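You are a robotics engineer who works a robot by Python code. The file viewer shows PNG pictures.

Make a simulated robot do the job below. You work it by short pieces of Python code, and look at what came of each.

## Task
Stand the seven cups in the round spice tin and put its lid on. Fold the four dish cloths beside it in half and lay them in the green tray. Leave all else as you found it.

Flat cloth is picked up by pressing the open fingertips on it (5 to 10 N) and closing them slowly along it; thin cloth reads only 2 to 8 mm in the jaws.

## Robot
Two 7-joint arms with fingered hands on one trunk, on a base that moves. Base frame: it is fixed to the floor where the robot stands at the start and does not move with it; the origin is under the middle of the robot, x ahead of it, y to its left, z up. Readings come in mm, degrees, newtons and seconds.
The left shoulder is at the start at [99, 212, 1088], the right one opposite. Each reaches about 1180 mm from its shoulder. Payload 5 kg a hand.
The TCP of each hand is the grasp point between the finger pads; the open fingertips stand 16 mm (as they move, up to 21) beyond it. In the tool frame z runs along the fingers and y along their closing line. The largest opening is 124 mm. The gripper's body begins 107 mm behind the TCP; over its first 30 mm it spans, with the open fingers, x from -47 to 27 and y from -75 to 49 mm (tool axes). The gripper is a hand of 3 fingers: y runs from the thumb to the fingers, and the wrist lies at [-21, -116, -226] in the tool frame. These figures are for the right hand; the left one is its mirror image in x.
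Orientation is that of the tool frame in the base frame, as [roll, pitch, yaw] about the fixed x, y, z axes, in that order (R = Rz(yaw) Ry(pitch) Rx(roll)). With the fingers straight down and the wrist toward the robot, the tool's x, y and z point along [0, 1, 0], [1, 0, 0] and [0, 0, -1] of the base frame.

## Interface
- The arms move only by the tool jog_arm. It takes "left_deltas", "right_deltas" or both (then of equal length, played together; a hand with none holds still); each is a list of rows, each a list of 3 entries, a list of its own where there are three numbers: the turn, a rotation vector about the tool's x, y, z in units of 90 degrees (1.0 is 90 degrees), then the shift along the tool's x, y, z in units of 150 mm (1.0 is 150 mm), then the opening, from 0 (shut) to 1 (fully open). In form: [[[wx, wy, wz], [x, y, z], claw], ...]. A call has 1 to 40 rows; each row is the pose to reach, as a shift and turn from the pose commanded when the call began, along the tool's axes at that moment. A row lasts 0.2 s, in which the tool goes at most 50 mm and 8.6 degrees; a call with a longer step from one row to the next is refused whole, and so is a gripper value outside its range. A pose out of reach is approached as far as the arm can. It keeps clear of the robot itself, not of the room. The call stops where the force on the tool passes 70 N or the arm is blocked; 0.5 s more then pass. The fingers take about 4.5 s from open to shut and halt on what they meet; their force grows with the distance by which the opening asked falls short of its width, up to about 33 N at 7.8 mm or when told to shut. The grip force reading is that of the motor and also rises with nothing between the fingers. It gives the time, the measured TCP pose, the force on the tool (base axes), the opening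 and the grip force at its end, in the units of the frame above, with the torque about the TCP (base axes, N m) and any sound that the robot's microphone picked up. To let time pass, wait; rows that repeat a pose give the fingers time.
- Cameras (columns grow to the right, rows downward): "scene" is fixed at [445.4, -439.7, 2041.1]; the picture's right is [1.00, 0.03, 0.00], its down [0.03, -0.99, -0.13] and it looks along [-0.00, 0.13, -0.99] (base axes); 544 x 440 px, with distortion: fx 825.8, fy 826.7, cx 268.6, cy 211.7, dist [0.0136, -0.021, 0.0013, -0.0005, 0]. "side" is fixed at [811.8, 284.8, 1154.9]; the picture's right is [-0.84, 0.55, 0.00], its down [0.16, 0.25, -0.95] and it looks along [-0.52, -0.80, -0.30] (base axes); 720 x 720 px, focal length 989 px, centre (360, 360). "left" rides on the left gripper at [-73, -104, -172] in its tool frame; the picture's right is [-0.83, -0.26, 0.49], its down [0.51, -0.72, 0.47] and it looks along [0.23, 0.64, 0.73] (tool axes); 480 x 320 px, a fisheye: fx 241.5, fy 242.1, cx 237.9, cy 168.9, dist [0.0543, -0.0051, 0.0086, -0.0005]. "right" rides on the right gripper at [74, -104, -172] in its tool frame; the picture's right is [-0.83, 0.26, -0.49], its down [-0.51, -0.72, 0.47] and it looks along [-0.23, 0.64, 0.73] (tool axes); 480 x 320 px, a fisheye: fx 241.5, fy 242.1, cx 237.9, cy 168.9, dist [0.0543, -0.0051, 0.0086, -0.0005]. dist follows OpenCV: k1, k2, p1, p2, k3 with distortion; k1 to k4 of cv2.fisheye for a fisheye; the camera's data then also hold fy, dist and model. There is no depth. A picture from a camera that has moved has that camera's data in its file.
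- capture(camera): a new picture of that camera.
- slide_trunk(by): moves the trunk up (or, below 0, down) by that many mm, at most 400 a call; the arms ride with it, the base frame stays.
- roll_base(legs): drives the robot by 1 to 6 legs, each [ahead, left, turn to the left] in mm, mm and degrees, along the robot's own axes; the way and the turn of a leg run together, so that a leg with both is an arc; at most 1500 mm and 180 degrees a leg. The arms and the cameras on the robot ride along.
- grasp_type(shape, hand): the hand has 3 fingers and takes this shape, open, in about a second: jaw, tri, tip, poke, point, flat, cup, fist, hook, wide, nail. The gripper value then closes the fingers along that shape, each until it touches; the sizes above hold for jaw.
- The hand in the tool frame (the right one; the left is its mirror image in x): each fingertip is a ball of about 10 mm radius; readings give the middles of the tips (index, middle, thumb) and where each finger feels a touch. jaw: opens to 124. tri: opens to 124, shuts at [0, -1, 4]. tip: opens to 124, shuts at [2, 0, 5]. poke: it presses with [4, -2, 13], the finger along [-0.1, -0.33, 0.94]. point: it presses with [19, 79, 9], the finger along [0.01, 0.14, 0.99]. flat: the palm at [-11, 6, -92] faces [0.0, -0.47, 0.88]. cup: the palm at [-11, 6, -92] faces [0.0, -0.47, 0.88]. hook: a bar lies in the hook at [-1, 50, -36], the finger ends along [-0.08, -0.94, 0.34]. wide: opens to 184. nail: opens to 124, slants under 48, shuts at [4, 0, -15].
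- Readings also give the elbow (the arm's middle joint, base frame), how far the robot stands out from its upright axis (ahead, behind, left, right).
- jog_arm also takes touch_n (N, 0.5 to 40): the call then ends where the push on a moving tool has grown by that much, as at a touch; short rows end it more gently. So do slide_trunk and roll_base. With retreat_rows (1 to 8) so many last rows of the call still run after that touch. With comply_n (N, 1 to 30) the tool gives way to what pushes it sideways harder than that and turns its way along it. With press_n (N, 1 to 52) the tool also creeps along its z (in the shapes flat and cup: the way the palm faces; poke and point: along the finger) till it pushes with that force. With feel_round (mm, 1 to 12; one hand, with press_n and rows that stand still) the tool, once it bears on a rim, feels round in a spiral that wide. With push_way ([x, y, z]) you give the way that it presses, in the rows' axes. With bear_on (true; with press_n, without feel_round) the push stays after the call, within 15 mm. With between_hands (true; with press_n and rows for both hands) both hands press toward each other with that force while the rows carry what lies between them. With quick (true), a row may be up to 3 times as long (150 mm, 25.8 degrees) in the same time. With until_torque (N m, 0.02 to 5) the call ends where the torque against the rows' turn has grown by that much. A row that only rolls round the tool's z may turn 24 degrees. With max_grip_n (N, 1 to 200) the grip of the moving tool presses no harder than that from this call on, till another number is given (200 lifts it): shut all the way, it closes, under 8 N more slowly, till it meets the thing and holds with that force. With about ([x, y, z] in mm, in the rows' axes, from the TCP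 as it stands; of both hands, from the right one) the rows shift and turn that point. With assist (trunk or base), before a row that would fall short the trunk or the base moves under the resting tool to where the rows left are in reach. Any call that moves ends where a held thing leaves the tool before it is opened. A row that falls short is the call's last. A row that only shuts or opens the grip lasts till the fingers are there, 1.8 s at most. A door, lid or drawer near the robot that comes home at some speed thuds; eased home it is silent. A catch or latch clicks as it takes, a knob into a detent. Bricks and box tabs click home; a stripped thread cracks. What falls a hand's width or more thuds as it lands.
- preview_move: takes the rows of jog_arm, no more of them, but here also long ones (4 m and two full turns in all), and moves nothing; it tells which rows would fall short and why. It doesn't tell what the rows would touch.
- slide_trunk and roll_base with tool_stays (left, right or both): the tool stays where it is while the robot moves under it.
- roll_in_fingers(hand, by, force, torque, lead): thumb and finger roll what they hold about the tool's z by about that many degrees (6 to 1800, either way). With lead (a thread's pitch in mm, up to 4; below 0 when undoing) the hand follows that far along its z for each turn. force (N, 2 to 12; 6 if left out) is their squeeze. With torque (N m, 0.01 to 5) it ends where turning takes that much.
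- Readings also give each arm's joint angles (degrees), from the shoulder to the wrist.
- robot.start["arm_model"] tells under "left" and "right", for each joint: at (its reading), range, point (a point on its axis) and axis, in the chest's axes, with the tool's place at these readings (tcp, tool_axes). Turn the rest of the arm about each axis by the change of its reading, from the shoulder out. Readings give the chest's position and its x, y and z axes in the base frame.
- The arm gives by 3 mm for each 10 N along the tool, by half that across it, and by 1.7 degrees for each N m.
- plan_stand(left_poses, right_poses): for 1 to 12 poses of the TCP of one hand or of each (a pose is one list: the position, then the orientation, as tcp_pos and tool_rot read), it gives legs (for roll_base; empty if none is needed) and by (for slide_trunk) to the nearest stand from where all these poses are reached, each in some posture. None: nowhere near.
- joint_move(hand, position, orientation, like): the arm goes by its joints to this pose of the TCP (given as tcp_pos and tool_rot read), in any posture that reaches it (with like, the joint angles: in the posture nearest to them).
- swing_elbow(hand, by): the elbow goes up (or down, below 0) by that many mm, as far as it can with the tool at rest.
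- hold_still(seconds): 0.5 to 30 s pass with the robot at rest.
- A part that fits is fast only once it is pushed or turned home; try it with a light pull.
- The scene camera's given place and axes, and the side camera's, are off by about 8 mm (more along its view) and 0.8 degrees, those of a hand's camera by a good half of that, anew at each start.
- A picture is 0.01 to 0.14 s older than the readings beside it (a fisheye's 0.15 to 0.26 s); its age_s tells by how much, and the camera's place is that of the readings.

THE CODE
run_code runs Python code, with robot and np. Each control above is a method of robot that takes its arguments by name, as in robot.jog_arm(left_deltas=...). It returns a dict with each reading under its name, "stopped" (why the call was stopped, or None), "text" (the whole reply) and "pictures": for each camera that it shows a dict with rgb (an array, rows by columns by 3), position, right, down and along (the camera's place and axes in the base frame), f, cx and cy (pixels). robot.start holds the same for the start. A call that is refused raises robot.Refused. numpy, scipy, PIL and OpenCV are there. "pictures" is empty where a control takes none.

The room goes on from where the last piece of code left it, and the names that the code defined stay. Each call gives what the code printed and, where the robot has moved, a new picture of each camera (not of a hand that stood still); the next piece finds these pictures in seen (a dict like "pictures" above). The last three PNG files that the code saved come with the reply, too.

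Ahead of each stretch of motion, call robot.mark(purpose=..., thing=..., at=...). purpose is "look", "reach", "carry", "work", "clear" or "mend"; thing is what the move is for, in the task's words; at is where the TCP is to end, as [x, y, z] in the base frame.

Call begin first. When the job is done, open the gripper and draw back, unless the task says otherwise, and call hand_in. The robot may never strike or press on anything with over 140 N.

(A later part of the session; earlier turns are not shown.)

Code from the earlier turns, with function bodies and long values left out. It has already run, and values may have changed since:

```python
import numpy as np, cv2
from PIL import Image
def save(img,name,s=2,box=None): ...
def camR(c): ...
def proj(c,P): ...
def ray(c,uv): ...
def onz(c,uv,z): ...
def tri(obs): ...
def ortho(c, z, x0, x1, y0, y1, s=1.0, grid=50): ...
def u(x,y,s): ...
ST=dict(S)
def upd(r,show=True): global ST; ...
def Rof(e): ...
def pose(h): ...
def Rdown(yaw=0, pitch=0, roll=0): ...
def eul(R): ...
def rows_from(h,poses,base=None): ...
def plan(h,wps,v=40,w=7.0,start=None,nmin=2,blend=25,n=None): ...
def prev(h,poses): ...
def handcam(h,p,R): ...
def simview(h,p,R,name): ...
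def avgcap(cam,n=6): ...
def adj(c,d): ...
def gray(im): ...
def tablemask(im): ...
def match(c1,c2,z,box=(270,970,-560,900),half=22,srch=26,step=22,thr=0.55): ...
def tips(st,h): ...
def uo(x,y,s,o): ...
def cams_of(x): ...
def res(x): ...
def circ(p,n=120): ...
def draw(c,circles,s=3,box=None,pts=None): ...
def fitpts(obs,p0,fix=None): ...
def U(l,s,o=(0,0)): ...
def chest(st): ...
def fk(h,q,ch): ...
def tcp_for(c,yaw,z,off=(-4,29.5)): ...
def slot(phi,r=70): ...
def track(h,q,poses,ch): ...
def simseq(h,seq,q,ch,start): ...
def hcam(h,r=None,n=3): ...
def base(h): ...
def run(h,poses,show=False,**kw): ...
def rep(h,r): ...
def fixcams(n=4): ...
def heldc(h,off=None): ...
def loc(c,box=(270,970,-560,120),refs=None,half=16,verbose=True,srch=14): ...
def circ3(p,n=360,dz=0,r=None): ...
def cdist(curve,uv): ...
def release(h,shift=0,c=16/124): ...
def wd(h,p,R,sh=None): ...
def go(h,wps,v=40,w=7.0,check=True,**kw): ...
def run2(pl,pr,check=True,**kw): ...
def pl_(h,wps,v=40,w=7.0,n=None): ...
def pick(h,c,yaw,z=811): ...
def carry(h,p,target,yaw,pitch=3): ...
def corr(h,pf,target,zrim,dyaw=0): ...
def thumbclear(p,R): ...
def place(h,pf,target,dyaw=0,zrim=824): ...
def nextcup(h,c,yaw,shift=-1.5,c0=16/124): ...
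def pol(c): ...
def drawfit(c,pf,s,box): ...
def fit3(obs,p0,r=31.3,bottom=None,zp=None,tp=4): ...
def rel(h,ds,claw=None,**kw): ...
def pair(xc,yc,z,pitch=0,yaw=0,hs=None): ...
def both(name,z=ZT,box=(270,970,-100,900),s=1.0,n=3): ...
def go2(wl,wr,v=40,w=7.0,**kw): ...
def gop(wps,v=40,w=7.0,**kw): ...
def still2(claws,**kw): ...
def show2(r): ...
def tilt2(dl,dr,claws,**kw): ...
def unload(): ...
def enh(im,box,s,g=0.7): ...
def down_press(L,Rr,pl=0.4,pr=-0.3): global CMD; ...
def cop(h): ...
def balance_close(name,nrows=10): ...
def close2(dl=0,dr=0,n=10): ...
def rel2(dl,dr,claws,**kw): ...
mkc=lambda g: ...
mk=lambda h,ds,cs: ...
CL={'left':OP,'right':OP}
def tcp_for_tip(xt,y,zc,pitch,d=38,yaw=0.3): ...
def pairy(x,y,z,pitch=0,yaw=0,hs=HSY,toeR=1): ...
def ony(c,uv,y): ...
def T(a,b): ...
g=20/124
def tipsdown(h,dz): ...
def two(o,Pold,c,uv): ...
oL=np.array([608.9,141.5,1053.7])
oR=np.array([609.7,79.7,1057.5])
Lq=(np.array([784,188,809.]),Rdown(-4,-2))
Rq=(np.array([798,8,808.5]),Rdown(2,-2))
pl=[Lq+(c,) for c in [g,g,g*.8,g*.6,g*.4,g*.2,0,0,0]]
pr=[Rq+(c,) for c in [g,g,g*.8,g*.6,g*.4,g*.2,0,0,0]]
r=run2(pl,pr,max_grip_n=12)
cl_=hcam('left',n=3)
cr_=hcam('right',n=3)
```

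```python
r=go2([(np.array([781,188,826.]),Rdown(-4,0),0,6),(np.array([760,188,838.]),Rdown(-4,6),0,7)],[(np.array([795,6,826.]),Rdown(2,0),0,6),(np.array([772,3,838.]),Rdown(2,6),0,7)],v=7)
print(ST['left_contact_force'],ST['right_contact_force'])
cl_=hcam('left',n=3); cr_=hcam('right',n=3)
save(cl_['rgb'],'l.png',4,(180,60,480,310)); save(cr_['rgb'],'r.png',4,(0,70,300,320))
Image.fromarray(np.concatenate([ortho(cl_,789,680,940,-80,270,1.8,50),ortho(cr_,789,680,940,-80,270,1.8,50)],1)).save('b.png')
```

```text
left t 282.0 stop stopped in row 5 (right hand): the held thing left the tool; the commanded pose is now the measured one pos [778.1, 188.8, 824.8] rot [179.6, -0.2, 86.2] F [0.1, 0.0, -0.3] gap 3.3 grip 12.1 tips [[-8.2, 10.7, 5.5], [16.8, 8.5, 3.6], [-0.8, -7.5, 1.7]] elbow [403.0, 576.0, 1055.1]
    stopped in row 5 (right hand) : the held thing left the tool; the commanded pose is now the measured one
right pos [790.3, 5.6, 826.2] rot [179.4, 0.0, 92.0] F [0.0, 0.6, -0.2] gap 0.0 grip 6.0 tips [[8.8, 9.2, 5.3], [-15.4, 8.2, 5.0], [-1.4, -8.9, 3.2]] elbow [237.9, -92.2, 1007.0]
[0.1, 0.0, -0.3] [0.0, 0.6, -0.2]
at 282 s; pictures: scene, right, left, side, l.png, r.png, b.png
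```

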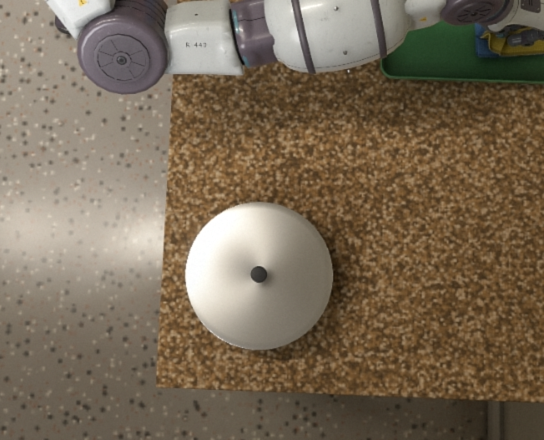

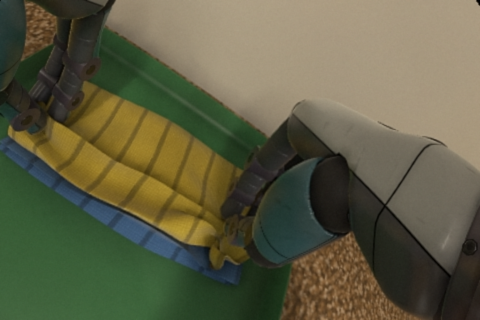

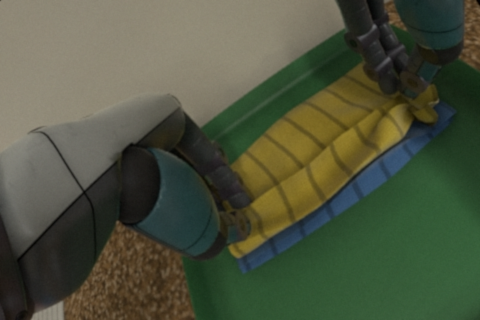

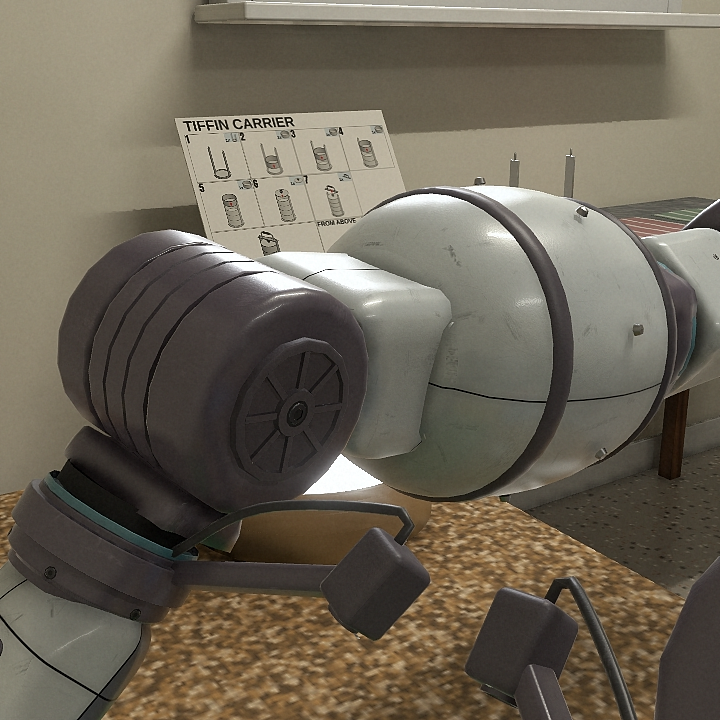

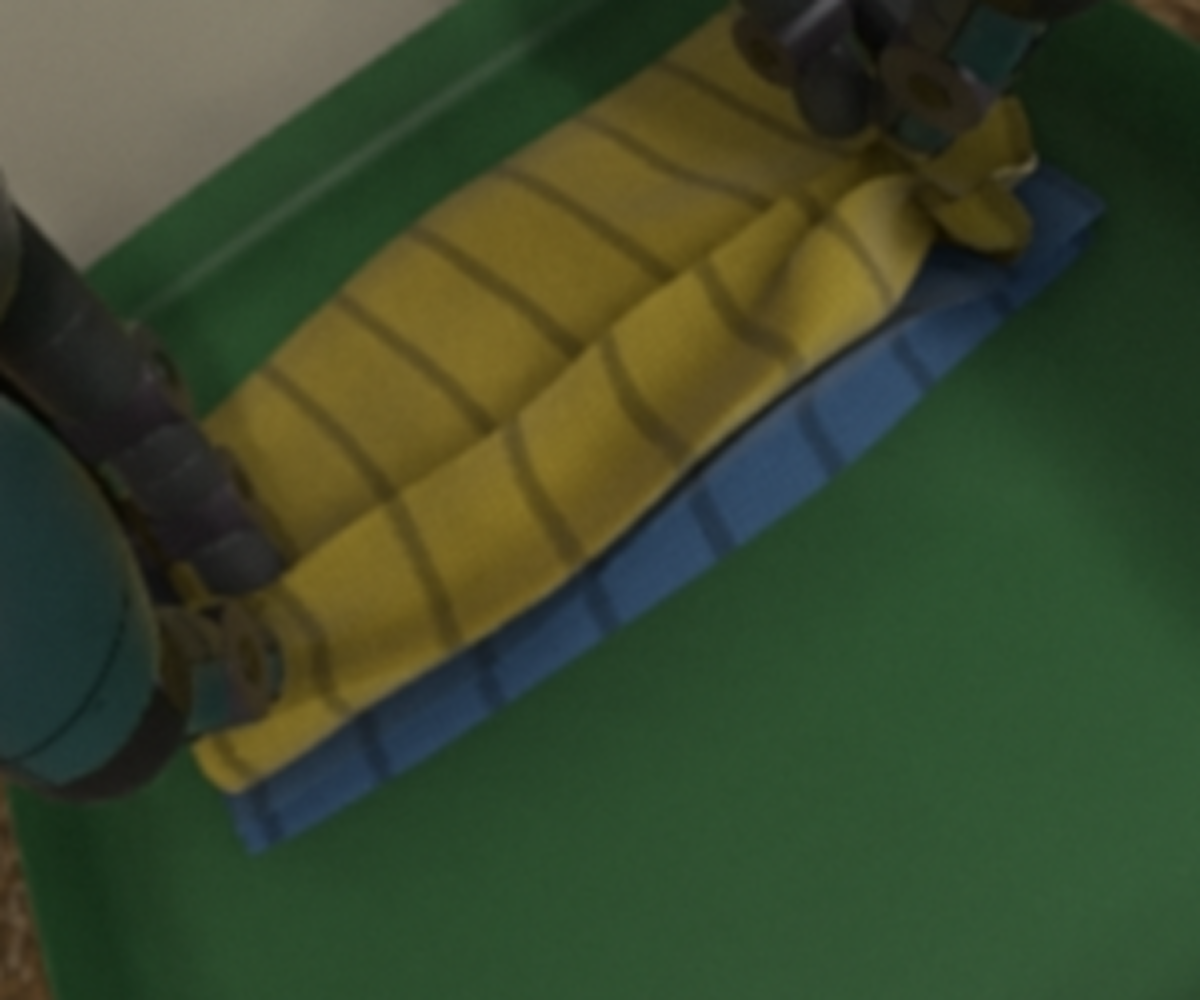

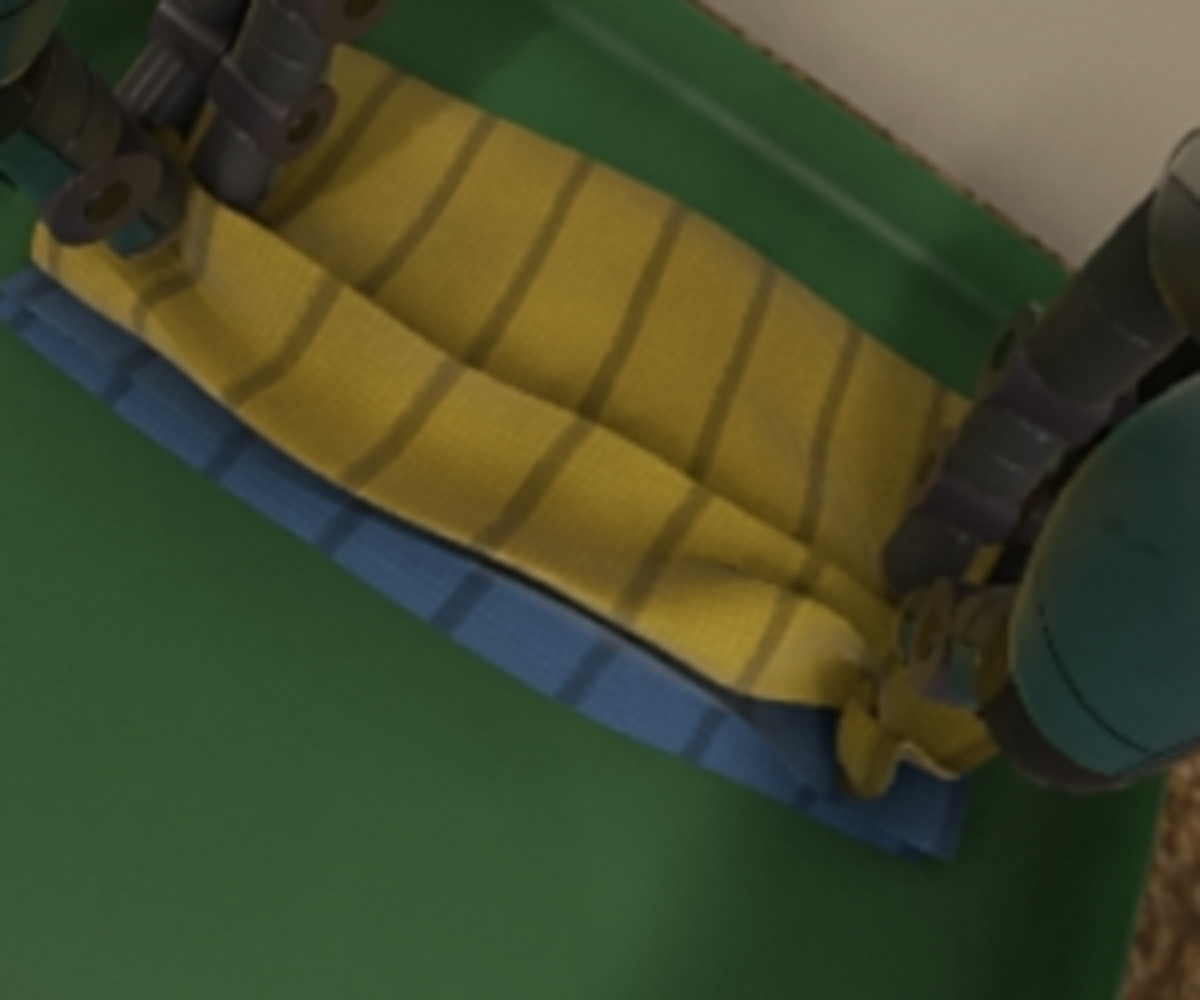

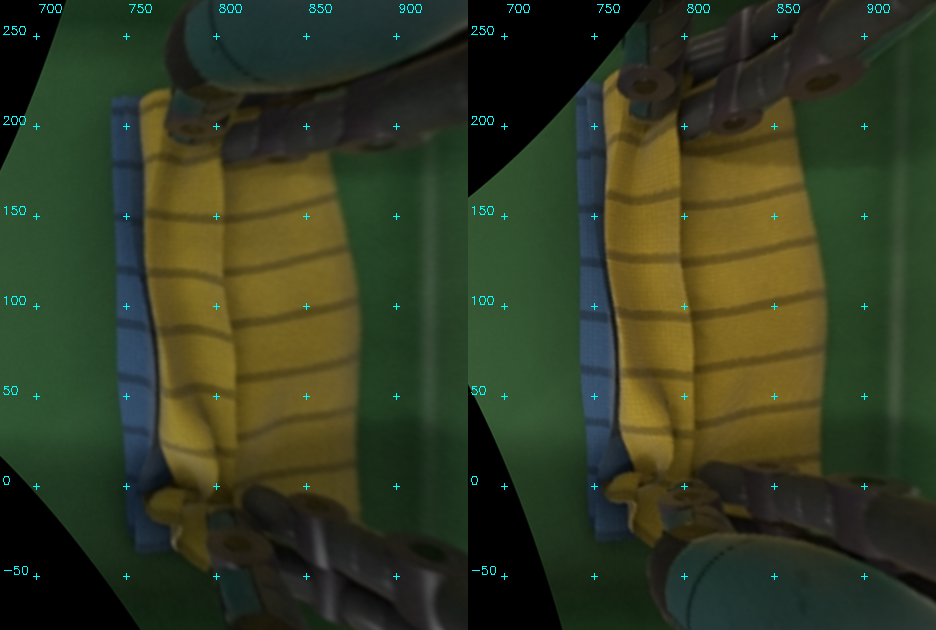

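```python
cl_=hcam('left',n=6); cr_=hcam('right',n=6)
save(enh(cl_['rgb']) if False else np.clip(cl_['rgb']*1.6,0,255).astype(np.uint8),'l.png',10,(360,60,470,160)); save(np.clip(cr_['rgb']*1.6,0,255).astype(np.uint8),'r.png',10,(160,190,280,300))
sc=avgcap('scene',6); save(np.clip(sc['rgb']*1.5,0,255).astype(np.uint8),'s.png',12,(460,10,544,80))
print(cl_['position'],cr_['position'])
```

```text
[672.7 124.2 989. ] [688.2  73.7 993.6]
at 282 s; pictures: l.png, r.png, s.png
```

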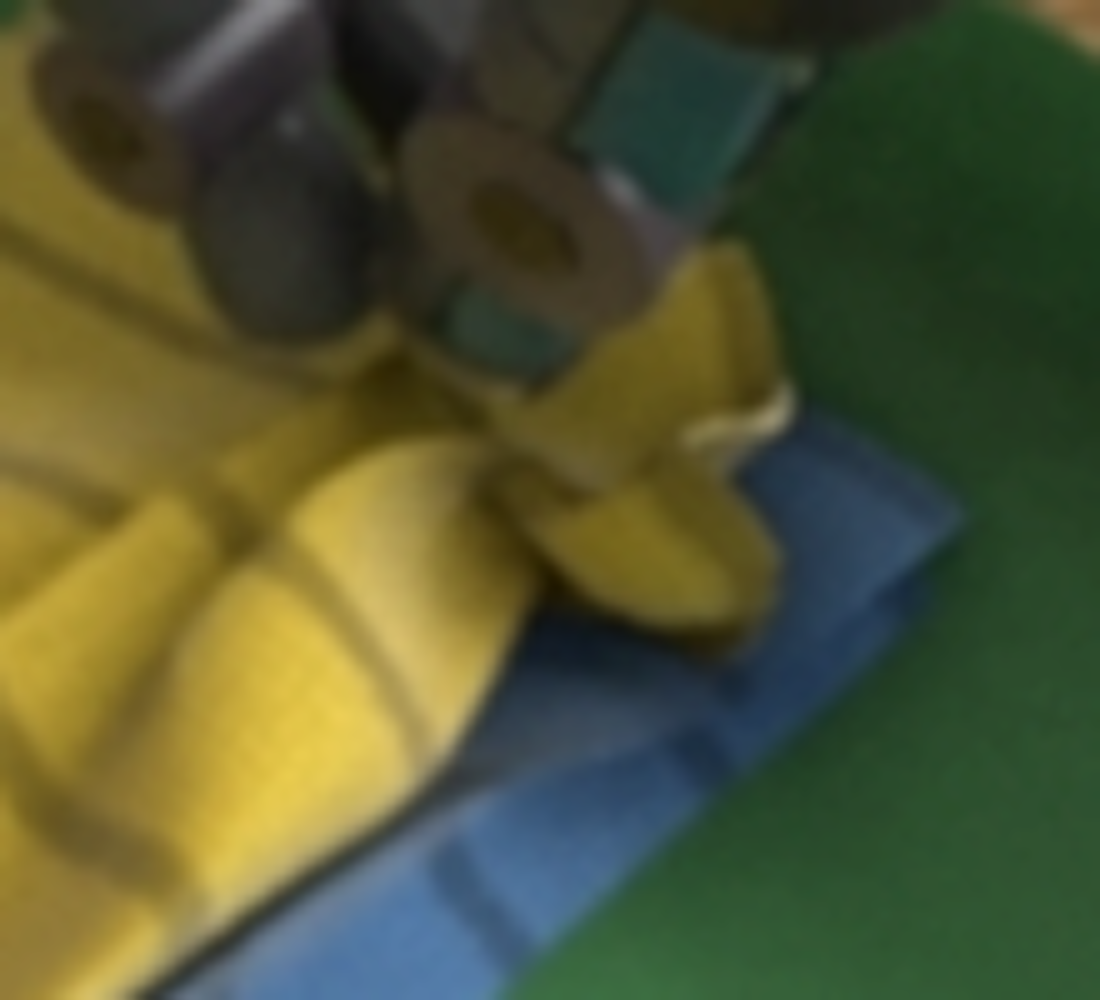

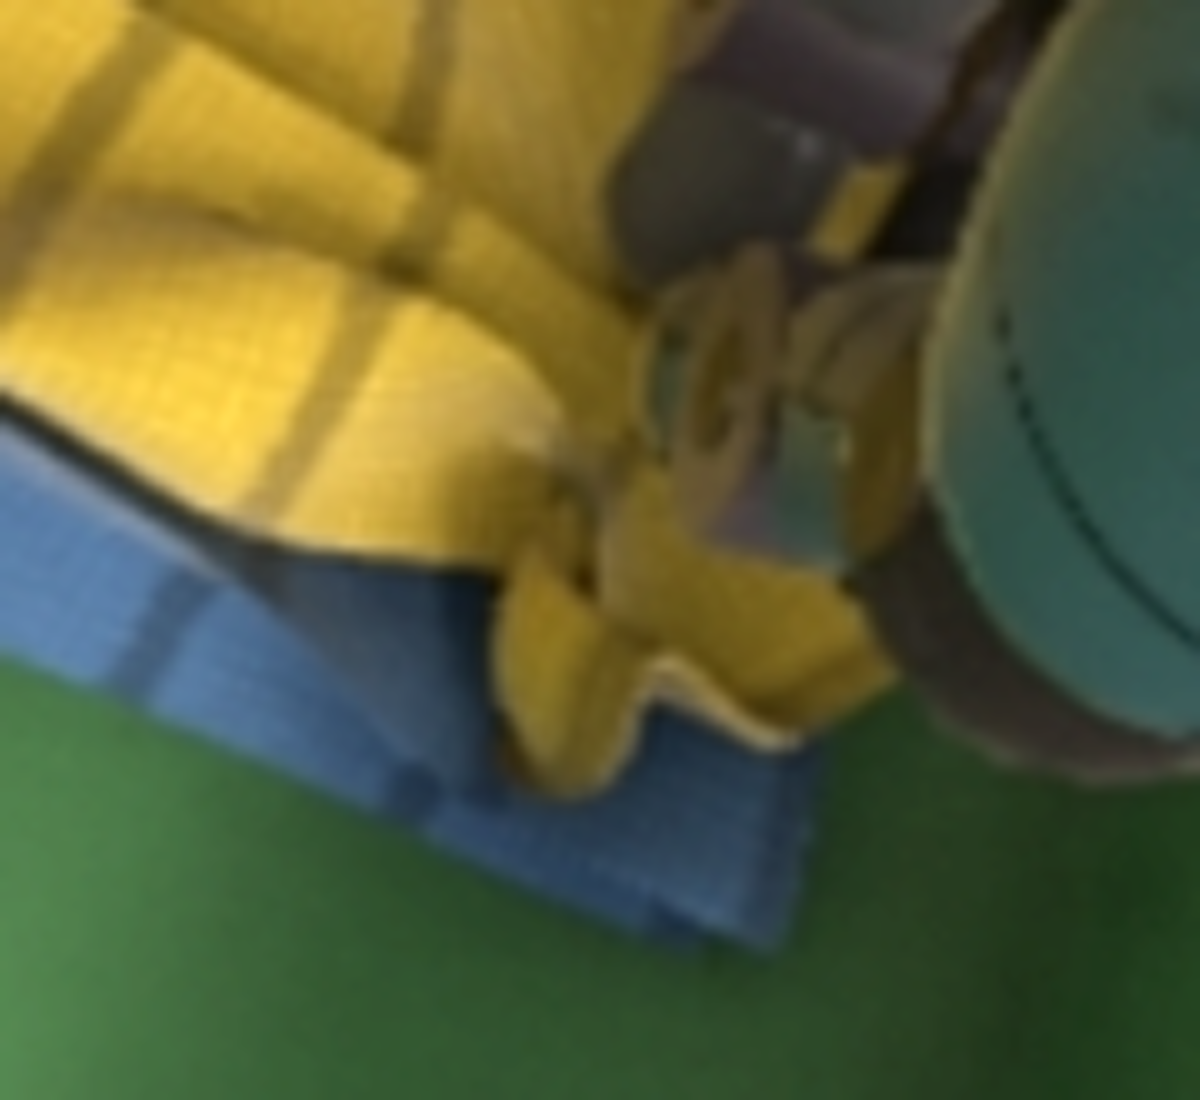

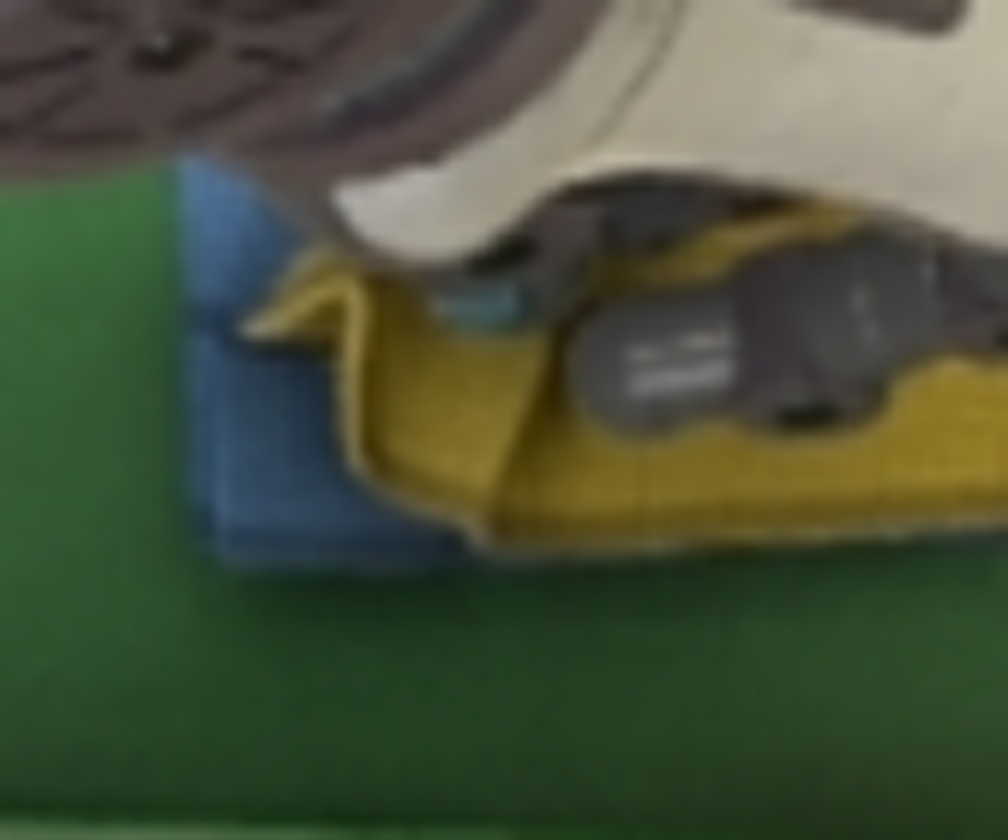

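```python
CMD={'left':None,'right':None}; CL['right']=0
g2=26/124
r=go2([(np.array([766,189,833.]),Rdown(-5,3),0,5),(np.array([752,189,836.]),Rdown(-6,6),0,5)],[(np.array([790,10,840.]),Rdown(4,0),g2*.5,5),(np.array([788,18,850.]),Rdown(7,0),g2,5)],v=5)
cl_=hcam('left',n=3); cr_=hcam('right',n=3)
save(cl_['rgb'],'l.png',4,(180,40,480,310)); save(cr_['rgb'],'r.png',4,(0,70,300,320))
Image.fromarray(np.concatenate([ortho(cl_,789,680,940,-80,270,1.8,50),ortho(cr_,789,680,940,-80,270,1.8,50)],1)).save('b.png')
```

```text
left t 284.1 stop None pos [752.3, 189.1, 835.2] rot [174.4, -0.1, 84.3] F [0.2, 0.1, -0.2] gap 3.1 grip 11.6 tips [[-8.2, 10.7, 5.5], [16.8, 8.5, 3.6], [-0.8, -7.5, 1.7]] elbow [390.9, 604.0, 1038.1]
right pos [788.0, 17.7, 850.0] rot [179.8, 0.1, 96.7] F [-0.1, 0.1, 0.3] gap 26.4 grip 0.0 tips [[8.8, 23.7, 4.5], [-15.6, 22.6, 5.6], [-0.8, -23.9, 3.7]] elbow [242.9, -97.9, 1015.0]
at 284 s; pictures: scene, right, left, side, l.png, r.png, b.png
```

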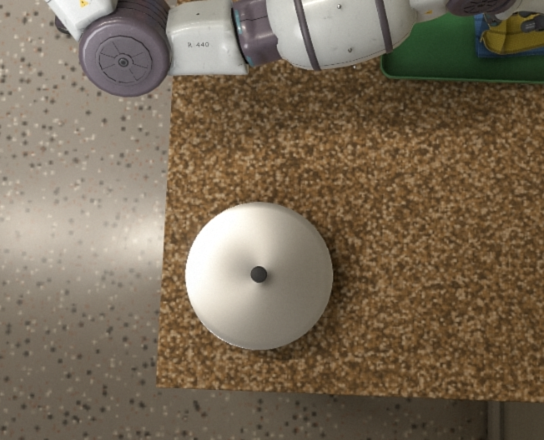

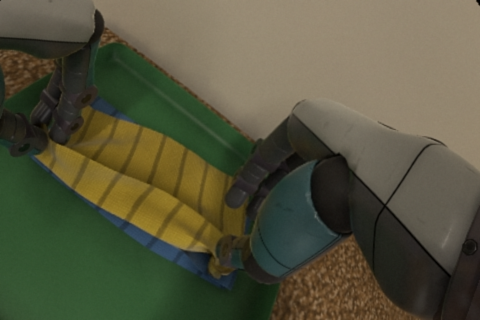

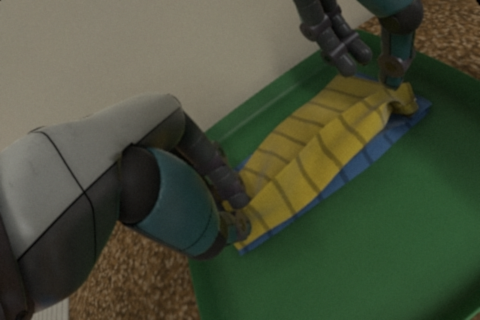

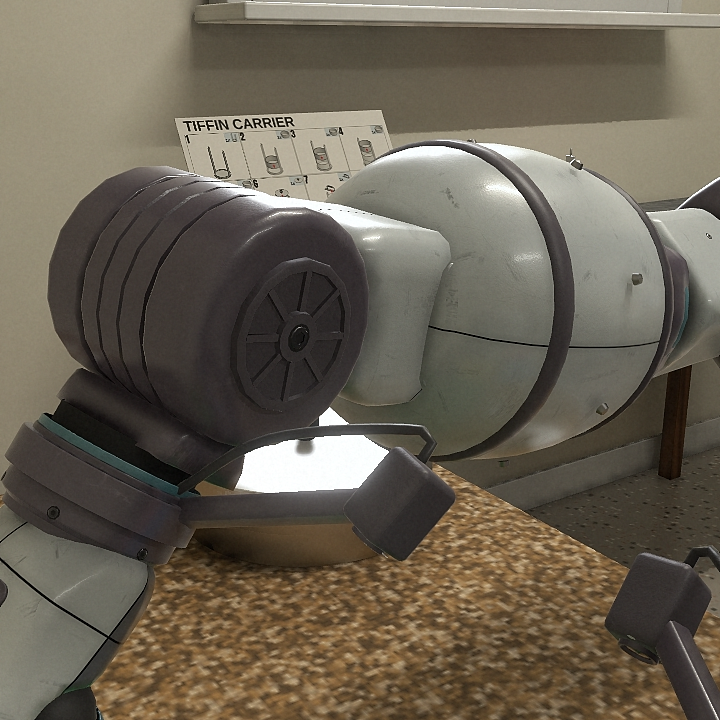

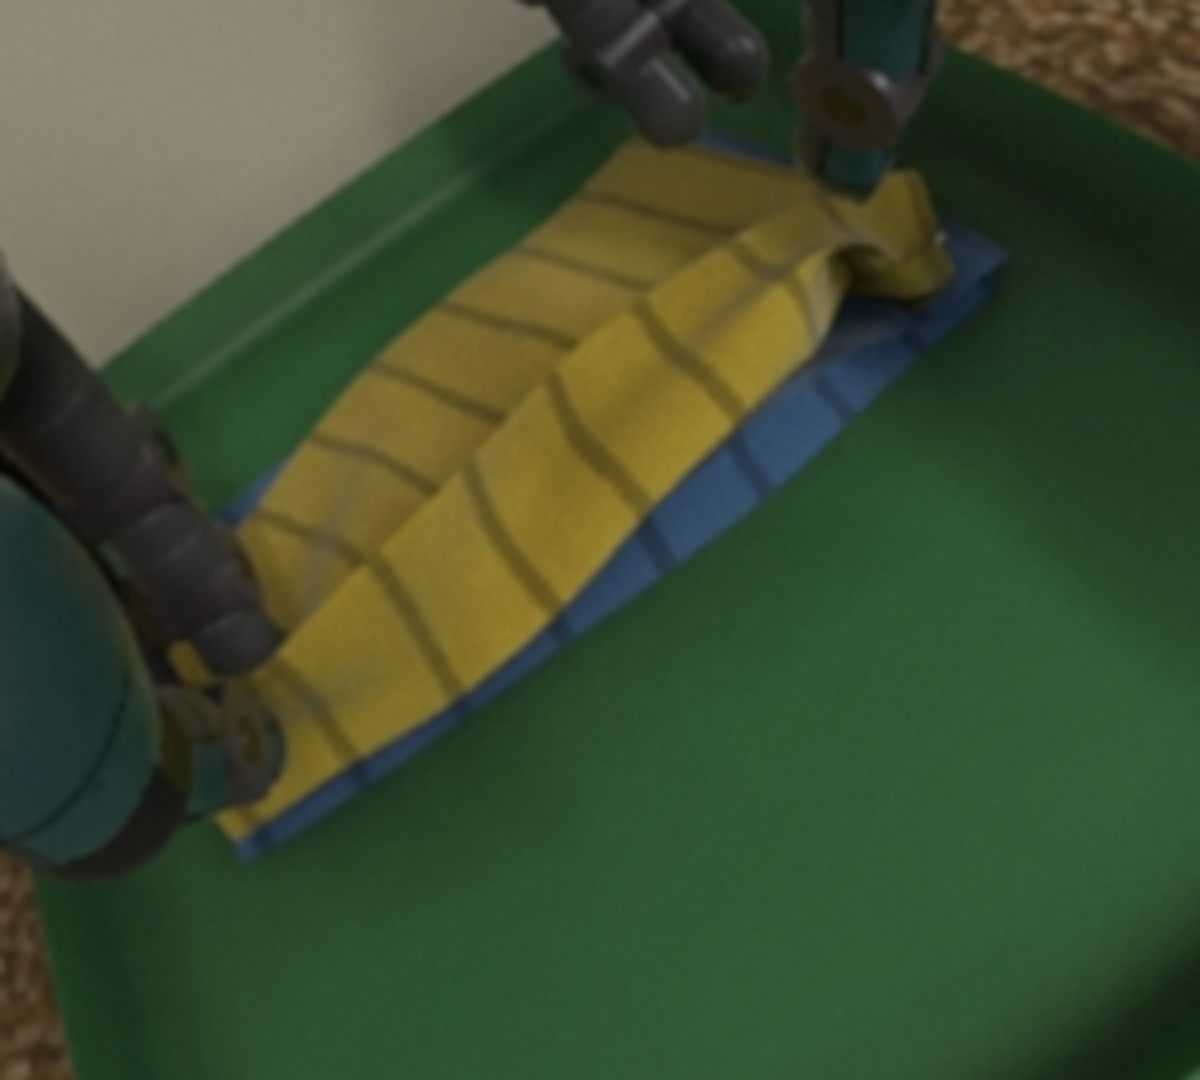

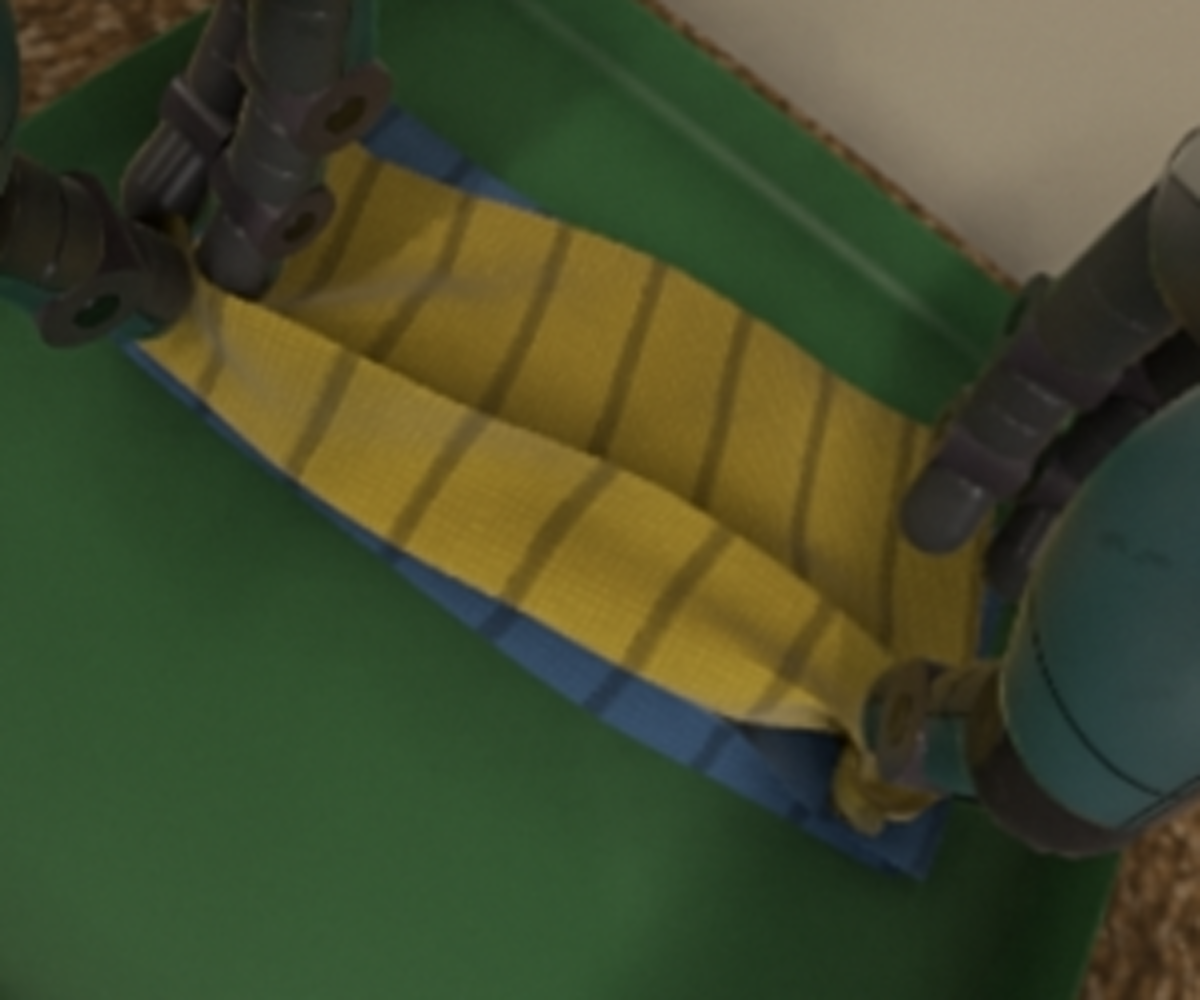

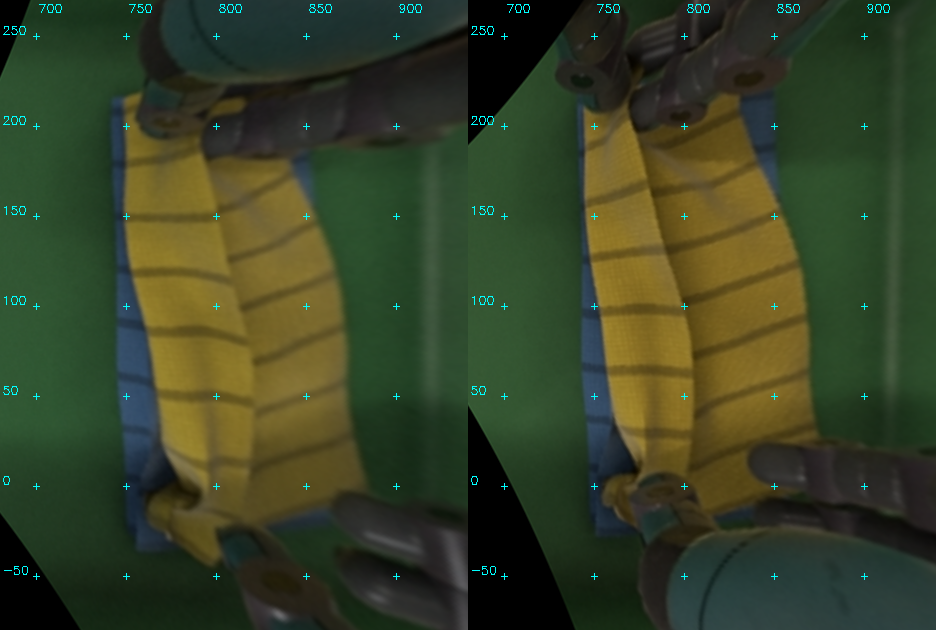

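```python
def T(a,b): 
    P,res=tri([(cl_,(180+(a[0]+.5)/4-.5,40+(a[1]+.5)/4-.5)),(cr_,((b[0]+.5)/4-.5,70+(b[1]+.5)/4-.5))]); return P.round(0),res[0]
print('blue',T((668,570),(492,638)),T((768,495),(590,708)),T((850,413),(700,770)),T((1008,255),(922,878)))
print('lip',T((375,562),(348,355)),T((470,462),(480,415)),T((552,375),(610,465)),T((640,300),(725,528)),T((735,238),(828,605)))
print('near',T((562,610),(397,545)),T((652,512),(508,608)),T((740,420),(630,668)),T((815,343),(752,720)))
print(cl_['position'],cr_['position'])
s_,sd_=fixcams()
save(np.clip(s_['rgb']*1.5,0,255).astype(np.uint8),'s.png',12,(460,0,544,80))
```

```text
blue (array([741.,  94., 796.]), [-0.9, -0.1]) (array([740.,  66., 800.]), [-1.6, -0.2]) (array([742.,  39., 803.]), [-0.9, -0.0]) (array([745., -20., 807.]), [-1.1, 0.0])
lip (array([755., 146., 843.]), [-1.8, -0.3]) (array([763., 118., 841.]), [-1.6, -0.2]) (array([774.,  92., 836.]), [-1.6, -0.2]) (array([779.,  65., 834.]), [-1.7, -0.2]) (array([779.,  37., 832.]), [-1.7, -0.1])
near (array([740., 120., 811.]), [-1.9, -0.3]) (array([742.,  93., 819.]), [-1.4, -0.2]) (array([747.,  65., 820.]), [-1.2, -0.1]) (array([755.,  36., 814.]), [-0.7, -0.0])
[630.2 130.1 989.7] [ 681.5   77.6 1017.8]
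at 284 s; pictures: s.png
```

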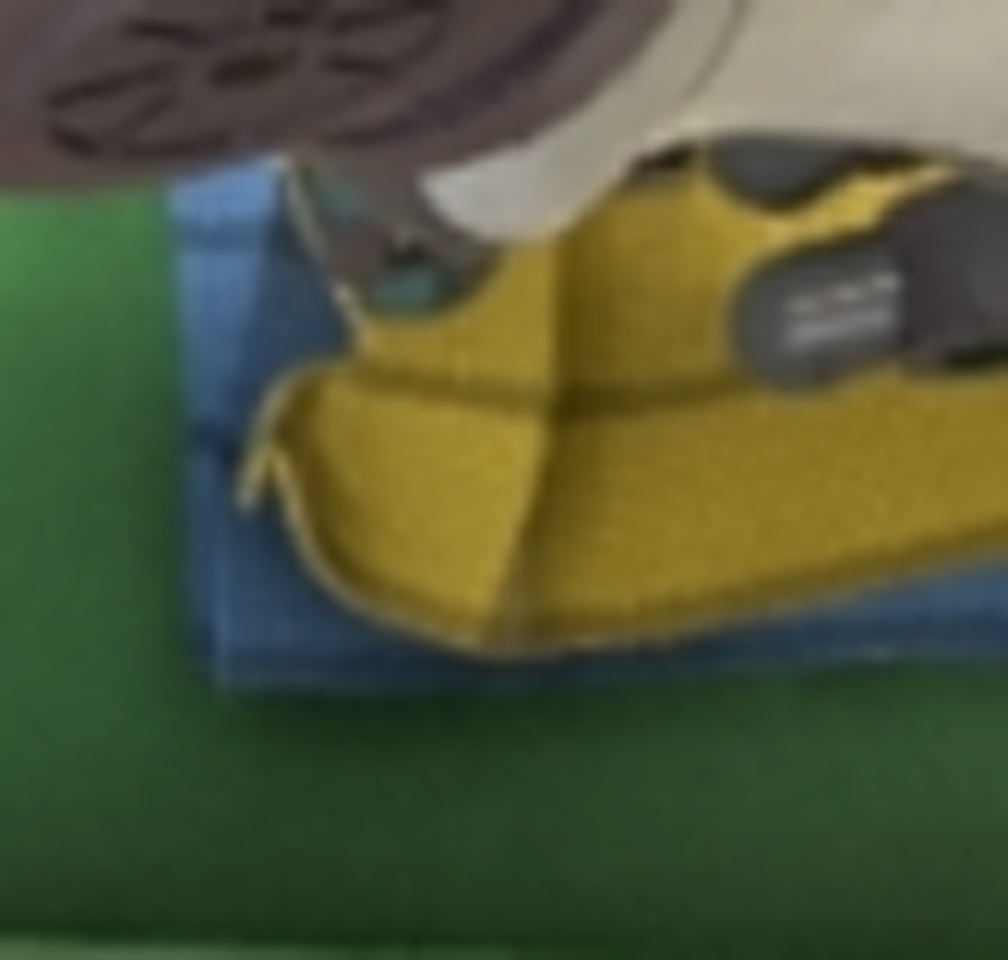

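```python
Rr=Rdown(3,-15)
go('right',[(np.array([794,36,832.]),Rdown(4,-10),g2,8),(np.array([791,40,816.]),Rr,g2,6)],v=7,w=5)
r=run('right',[(np.array([790,40,816.]),Rr,c) for c in [g2*.8,g2*.6,g2*.4,g2*.2,0,0,0]],max_grip_n=20); show2(r)
cl_=hcam('left',n=3); cr_=hcam('right',n=3)
save(cl_['rgb'],'l.png',4,(180,40,480,310)); save(cr_['rgb'],'r.png',4,(0,70,300,320))
```

```text
right t 286.2 stop None pos [791.5, 40.1, 815.3] rot [-165.1, 0.1, 92.7] F [0.0, -0.1, 0.7] gap 26.6 grip 0.1 tips [[8.8, 23.7, 4.5], [-15.6, 22.6, 5.6], [-0.8, -23.9, 3.7]] elbow [301.9, -54.2, 1028.9]
right t 288.2 stop stopped in row 4 (right hand): the held thing left the tool; the commanded pose is now the measured one pos [790.4, 39.8, 815.5] rot [-165.2, 0.2, 92.7] F [0.2, 0.1, 0.7] gap 6.6 grip 13.3 tips [[7.9, 10.9, 3.9], [-15.2, 8.9, 3.2], [0.2, -7.6, 2.0]] elbow [301.1, -54.0, 1028.1]
    left_mean force : [0.2, 0.12, -0.1]
    right_mean force : [0.02, 0.11, 0.65]
    stopped in row 4 (right hand) : the held thing left the tool; the commanded pose is now the measured one
t 288.2 stop stopped in row 4 (right hand): the held thing left the tool; the commanded pose is now the measured one
  left tcp_pos [752.5, 189.0, 835.3] tool_rot [173.9, -0.1, 84.2] contact_force [0.2, 0.0, -0.2] torque [-0.02, 0.01, -0.01] finger_gap 3.1 grasp_force 12.0 fingertips [[-8.2, 10.7, 5.5], [16.8, 8.5, 3.6], [-0.8, -7.5, 1.7]] touch None
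  right tcp_pos [790.4, 39.8, 815.5] tool_rot [-165.2, 0.2, 92.7] contact_force [0.2, 0.1, 0.7] torque [-0.04, 0.05, -0.01] finger_gap 6.6 grasp_force 13.3 fingertips [[7.9, 10.9, 3.9], [-15.2, 8.9, 3.2], [0.2, -7.6, 2.0]] touch None
    stopped in row 4 (right hand) : the held thing left the tool; the commanded pose is now the measured one
at 289 s; pictures: scene, right, side, l.png, r.png
```

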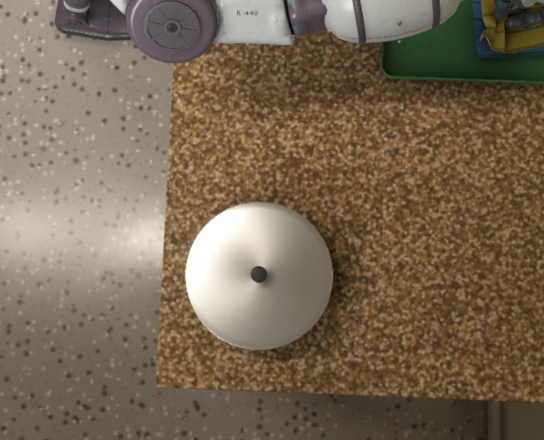

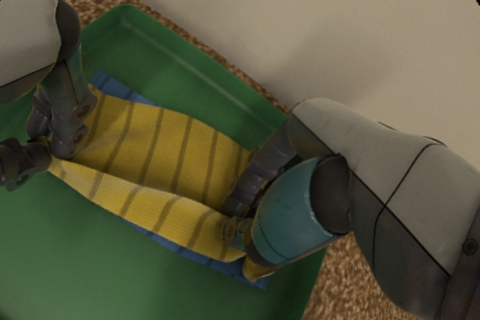

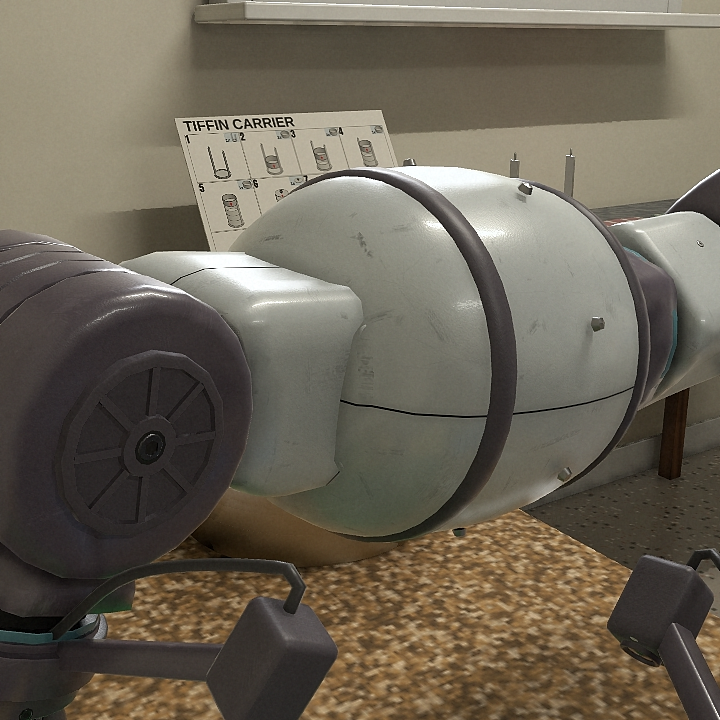

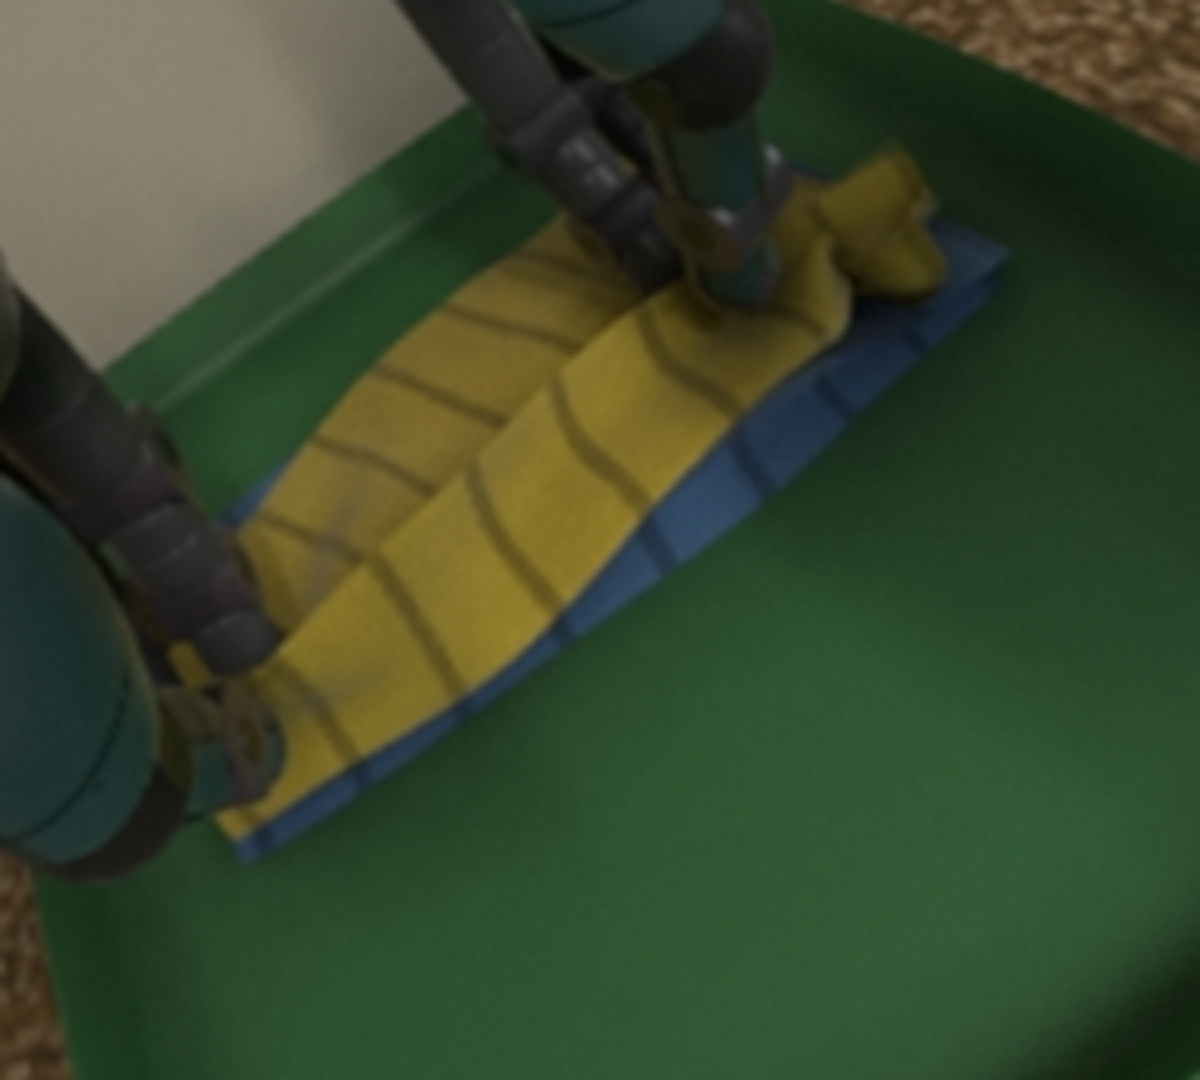

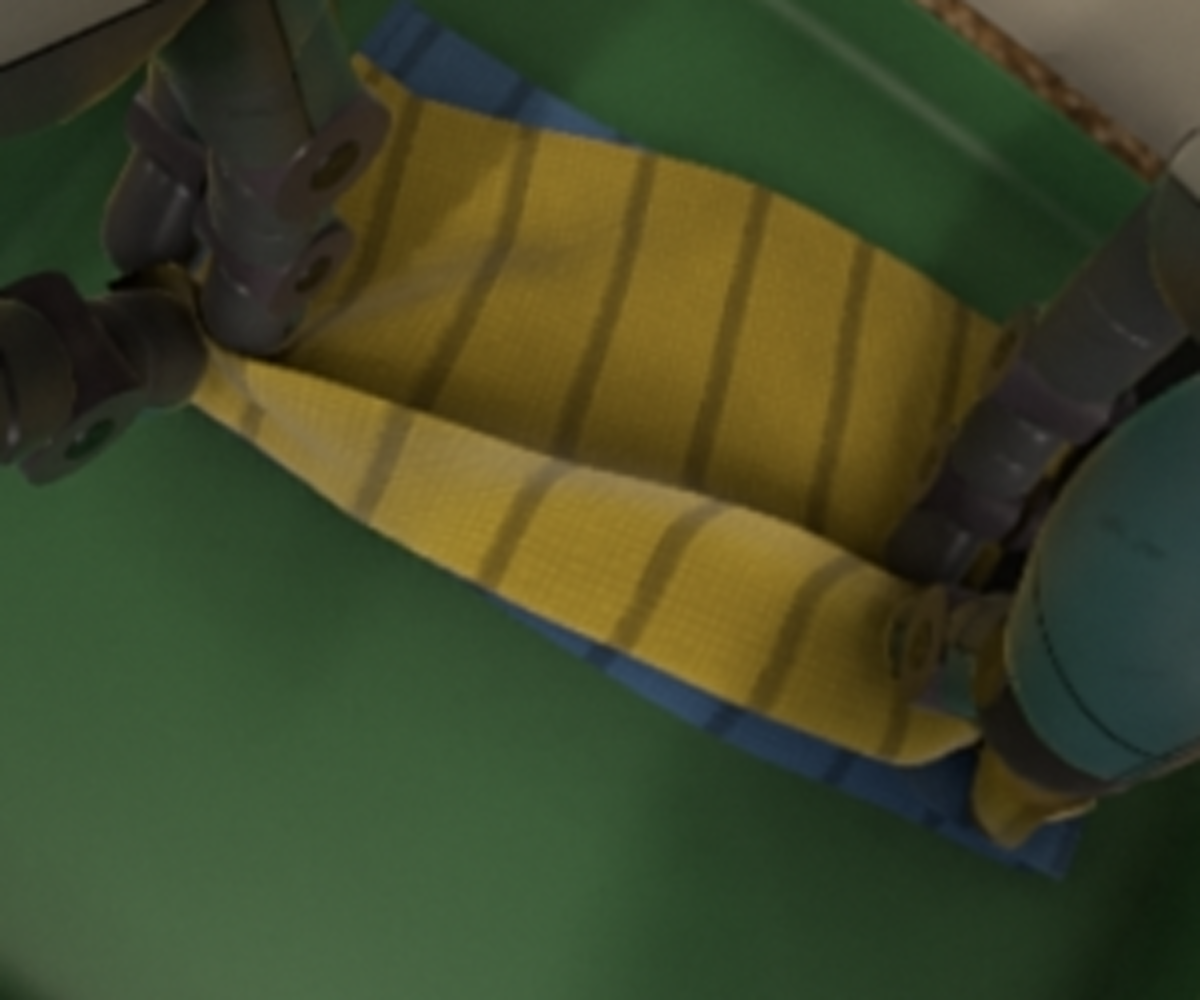

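```python
CMD['right']=None; CL['right']=0
r=go('right',[(np.array([788,40,818.]),Rdown(3,-15),0,1.5),(np.array([776,39,829.]),Rdown(3,-13),0,4),(np.array([760,38,835.]),Rdown(3,-11),0,5)],v=5,max_grip_n=20)
cl_=hcam('left',n=3); cr_=hcam('right',n=3)
save(cl_['rgb'],'l.png',4,(180,40,480,310)); save(cr_['rgb'],'r.png',4,(0,50,300,320))
Image.fromarray(np.concatenate([ortho(cl_,789,680,940,-80,270,1.8,50),ortho(cr_,789,680,940,-80,270,1.8,50)],1)).save('b.png')
```

```text
right t 292.1 stop None pos [759.9, 38.7, 834.0] rot [-168.7, 0.0, 93.2] F [0.0, 0.3, 0.2] gap 0.3 grip 19.6 tips [[8.6, 8.8, 5.7], [-15.1, 6.5, 2.4], [0.3, -7.7, 1.5]] elbow [264.1, -82.0, 1017.0]
at 292 s; pictures: scene, right, side, l.png, r.png, b.png
```

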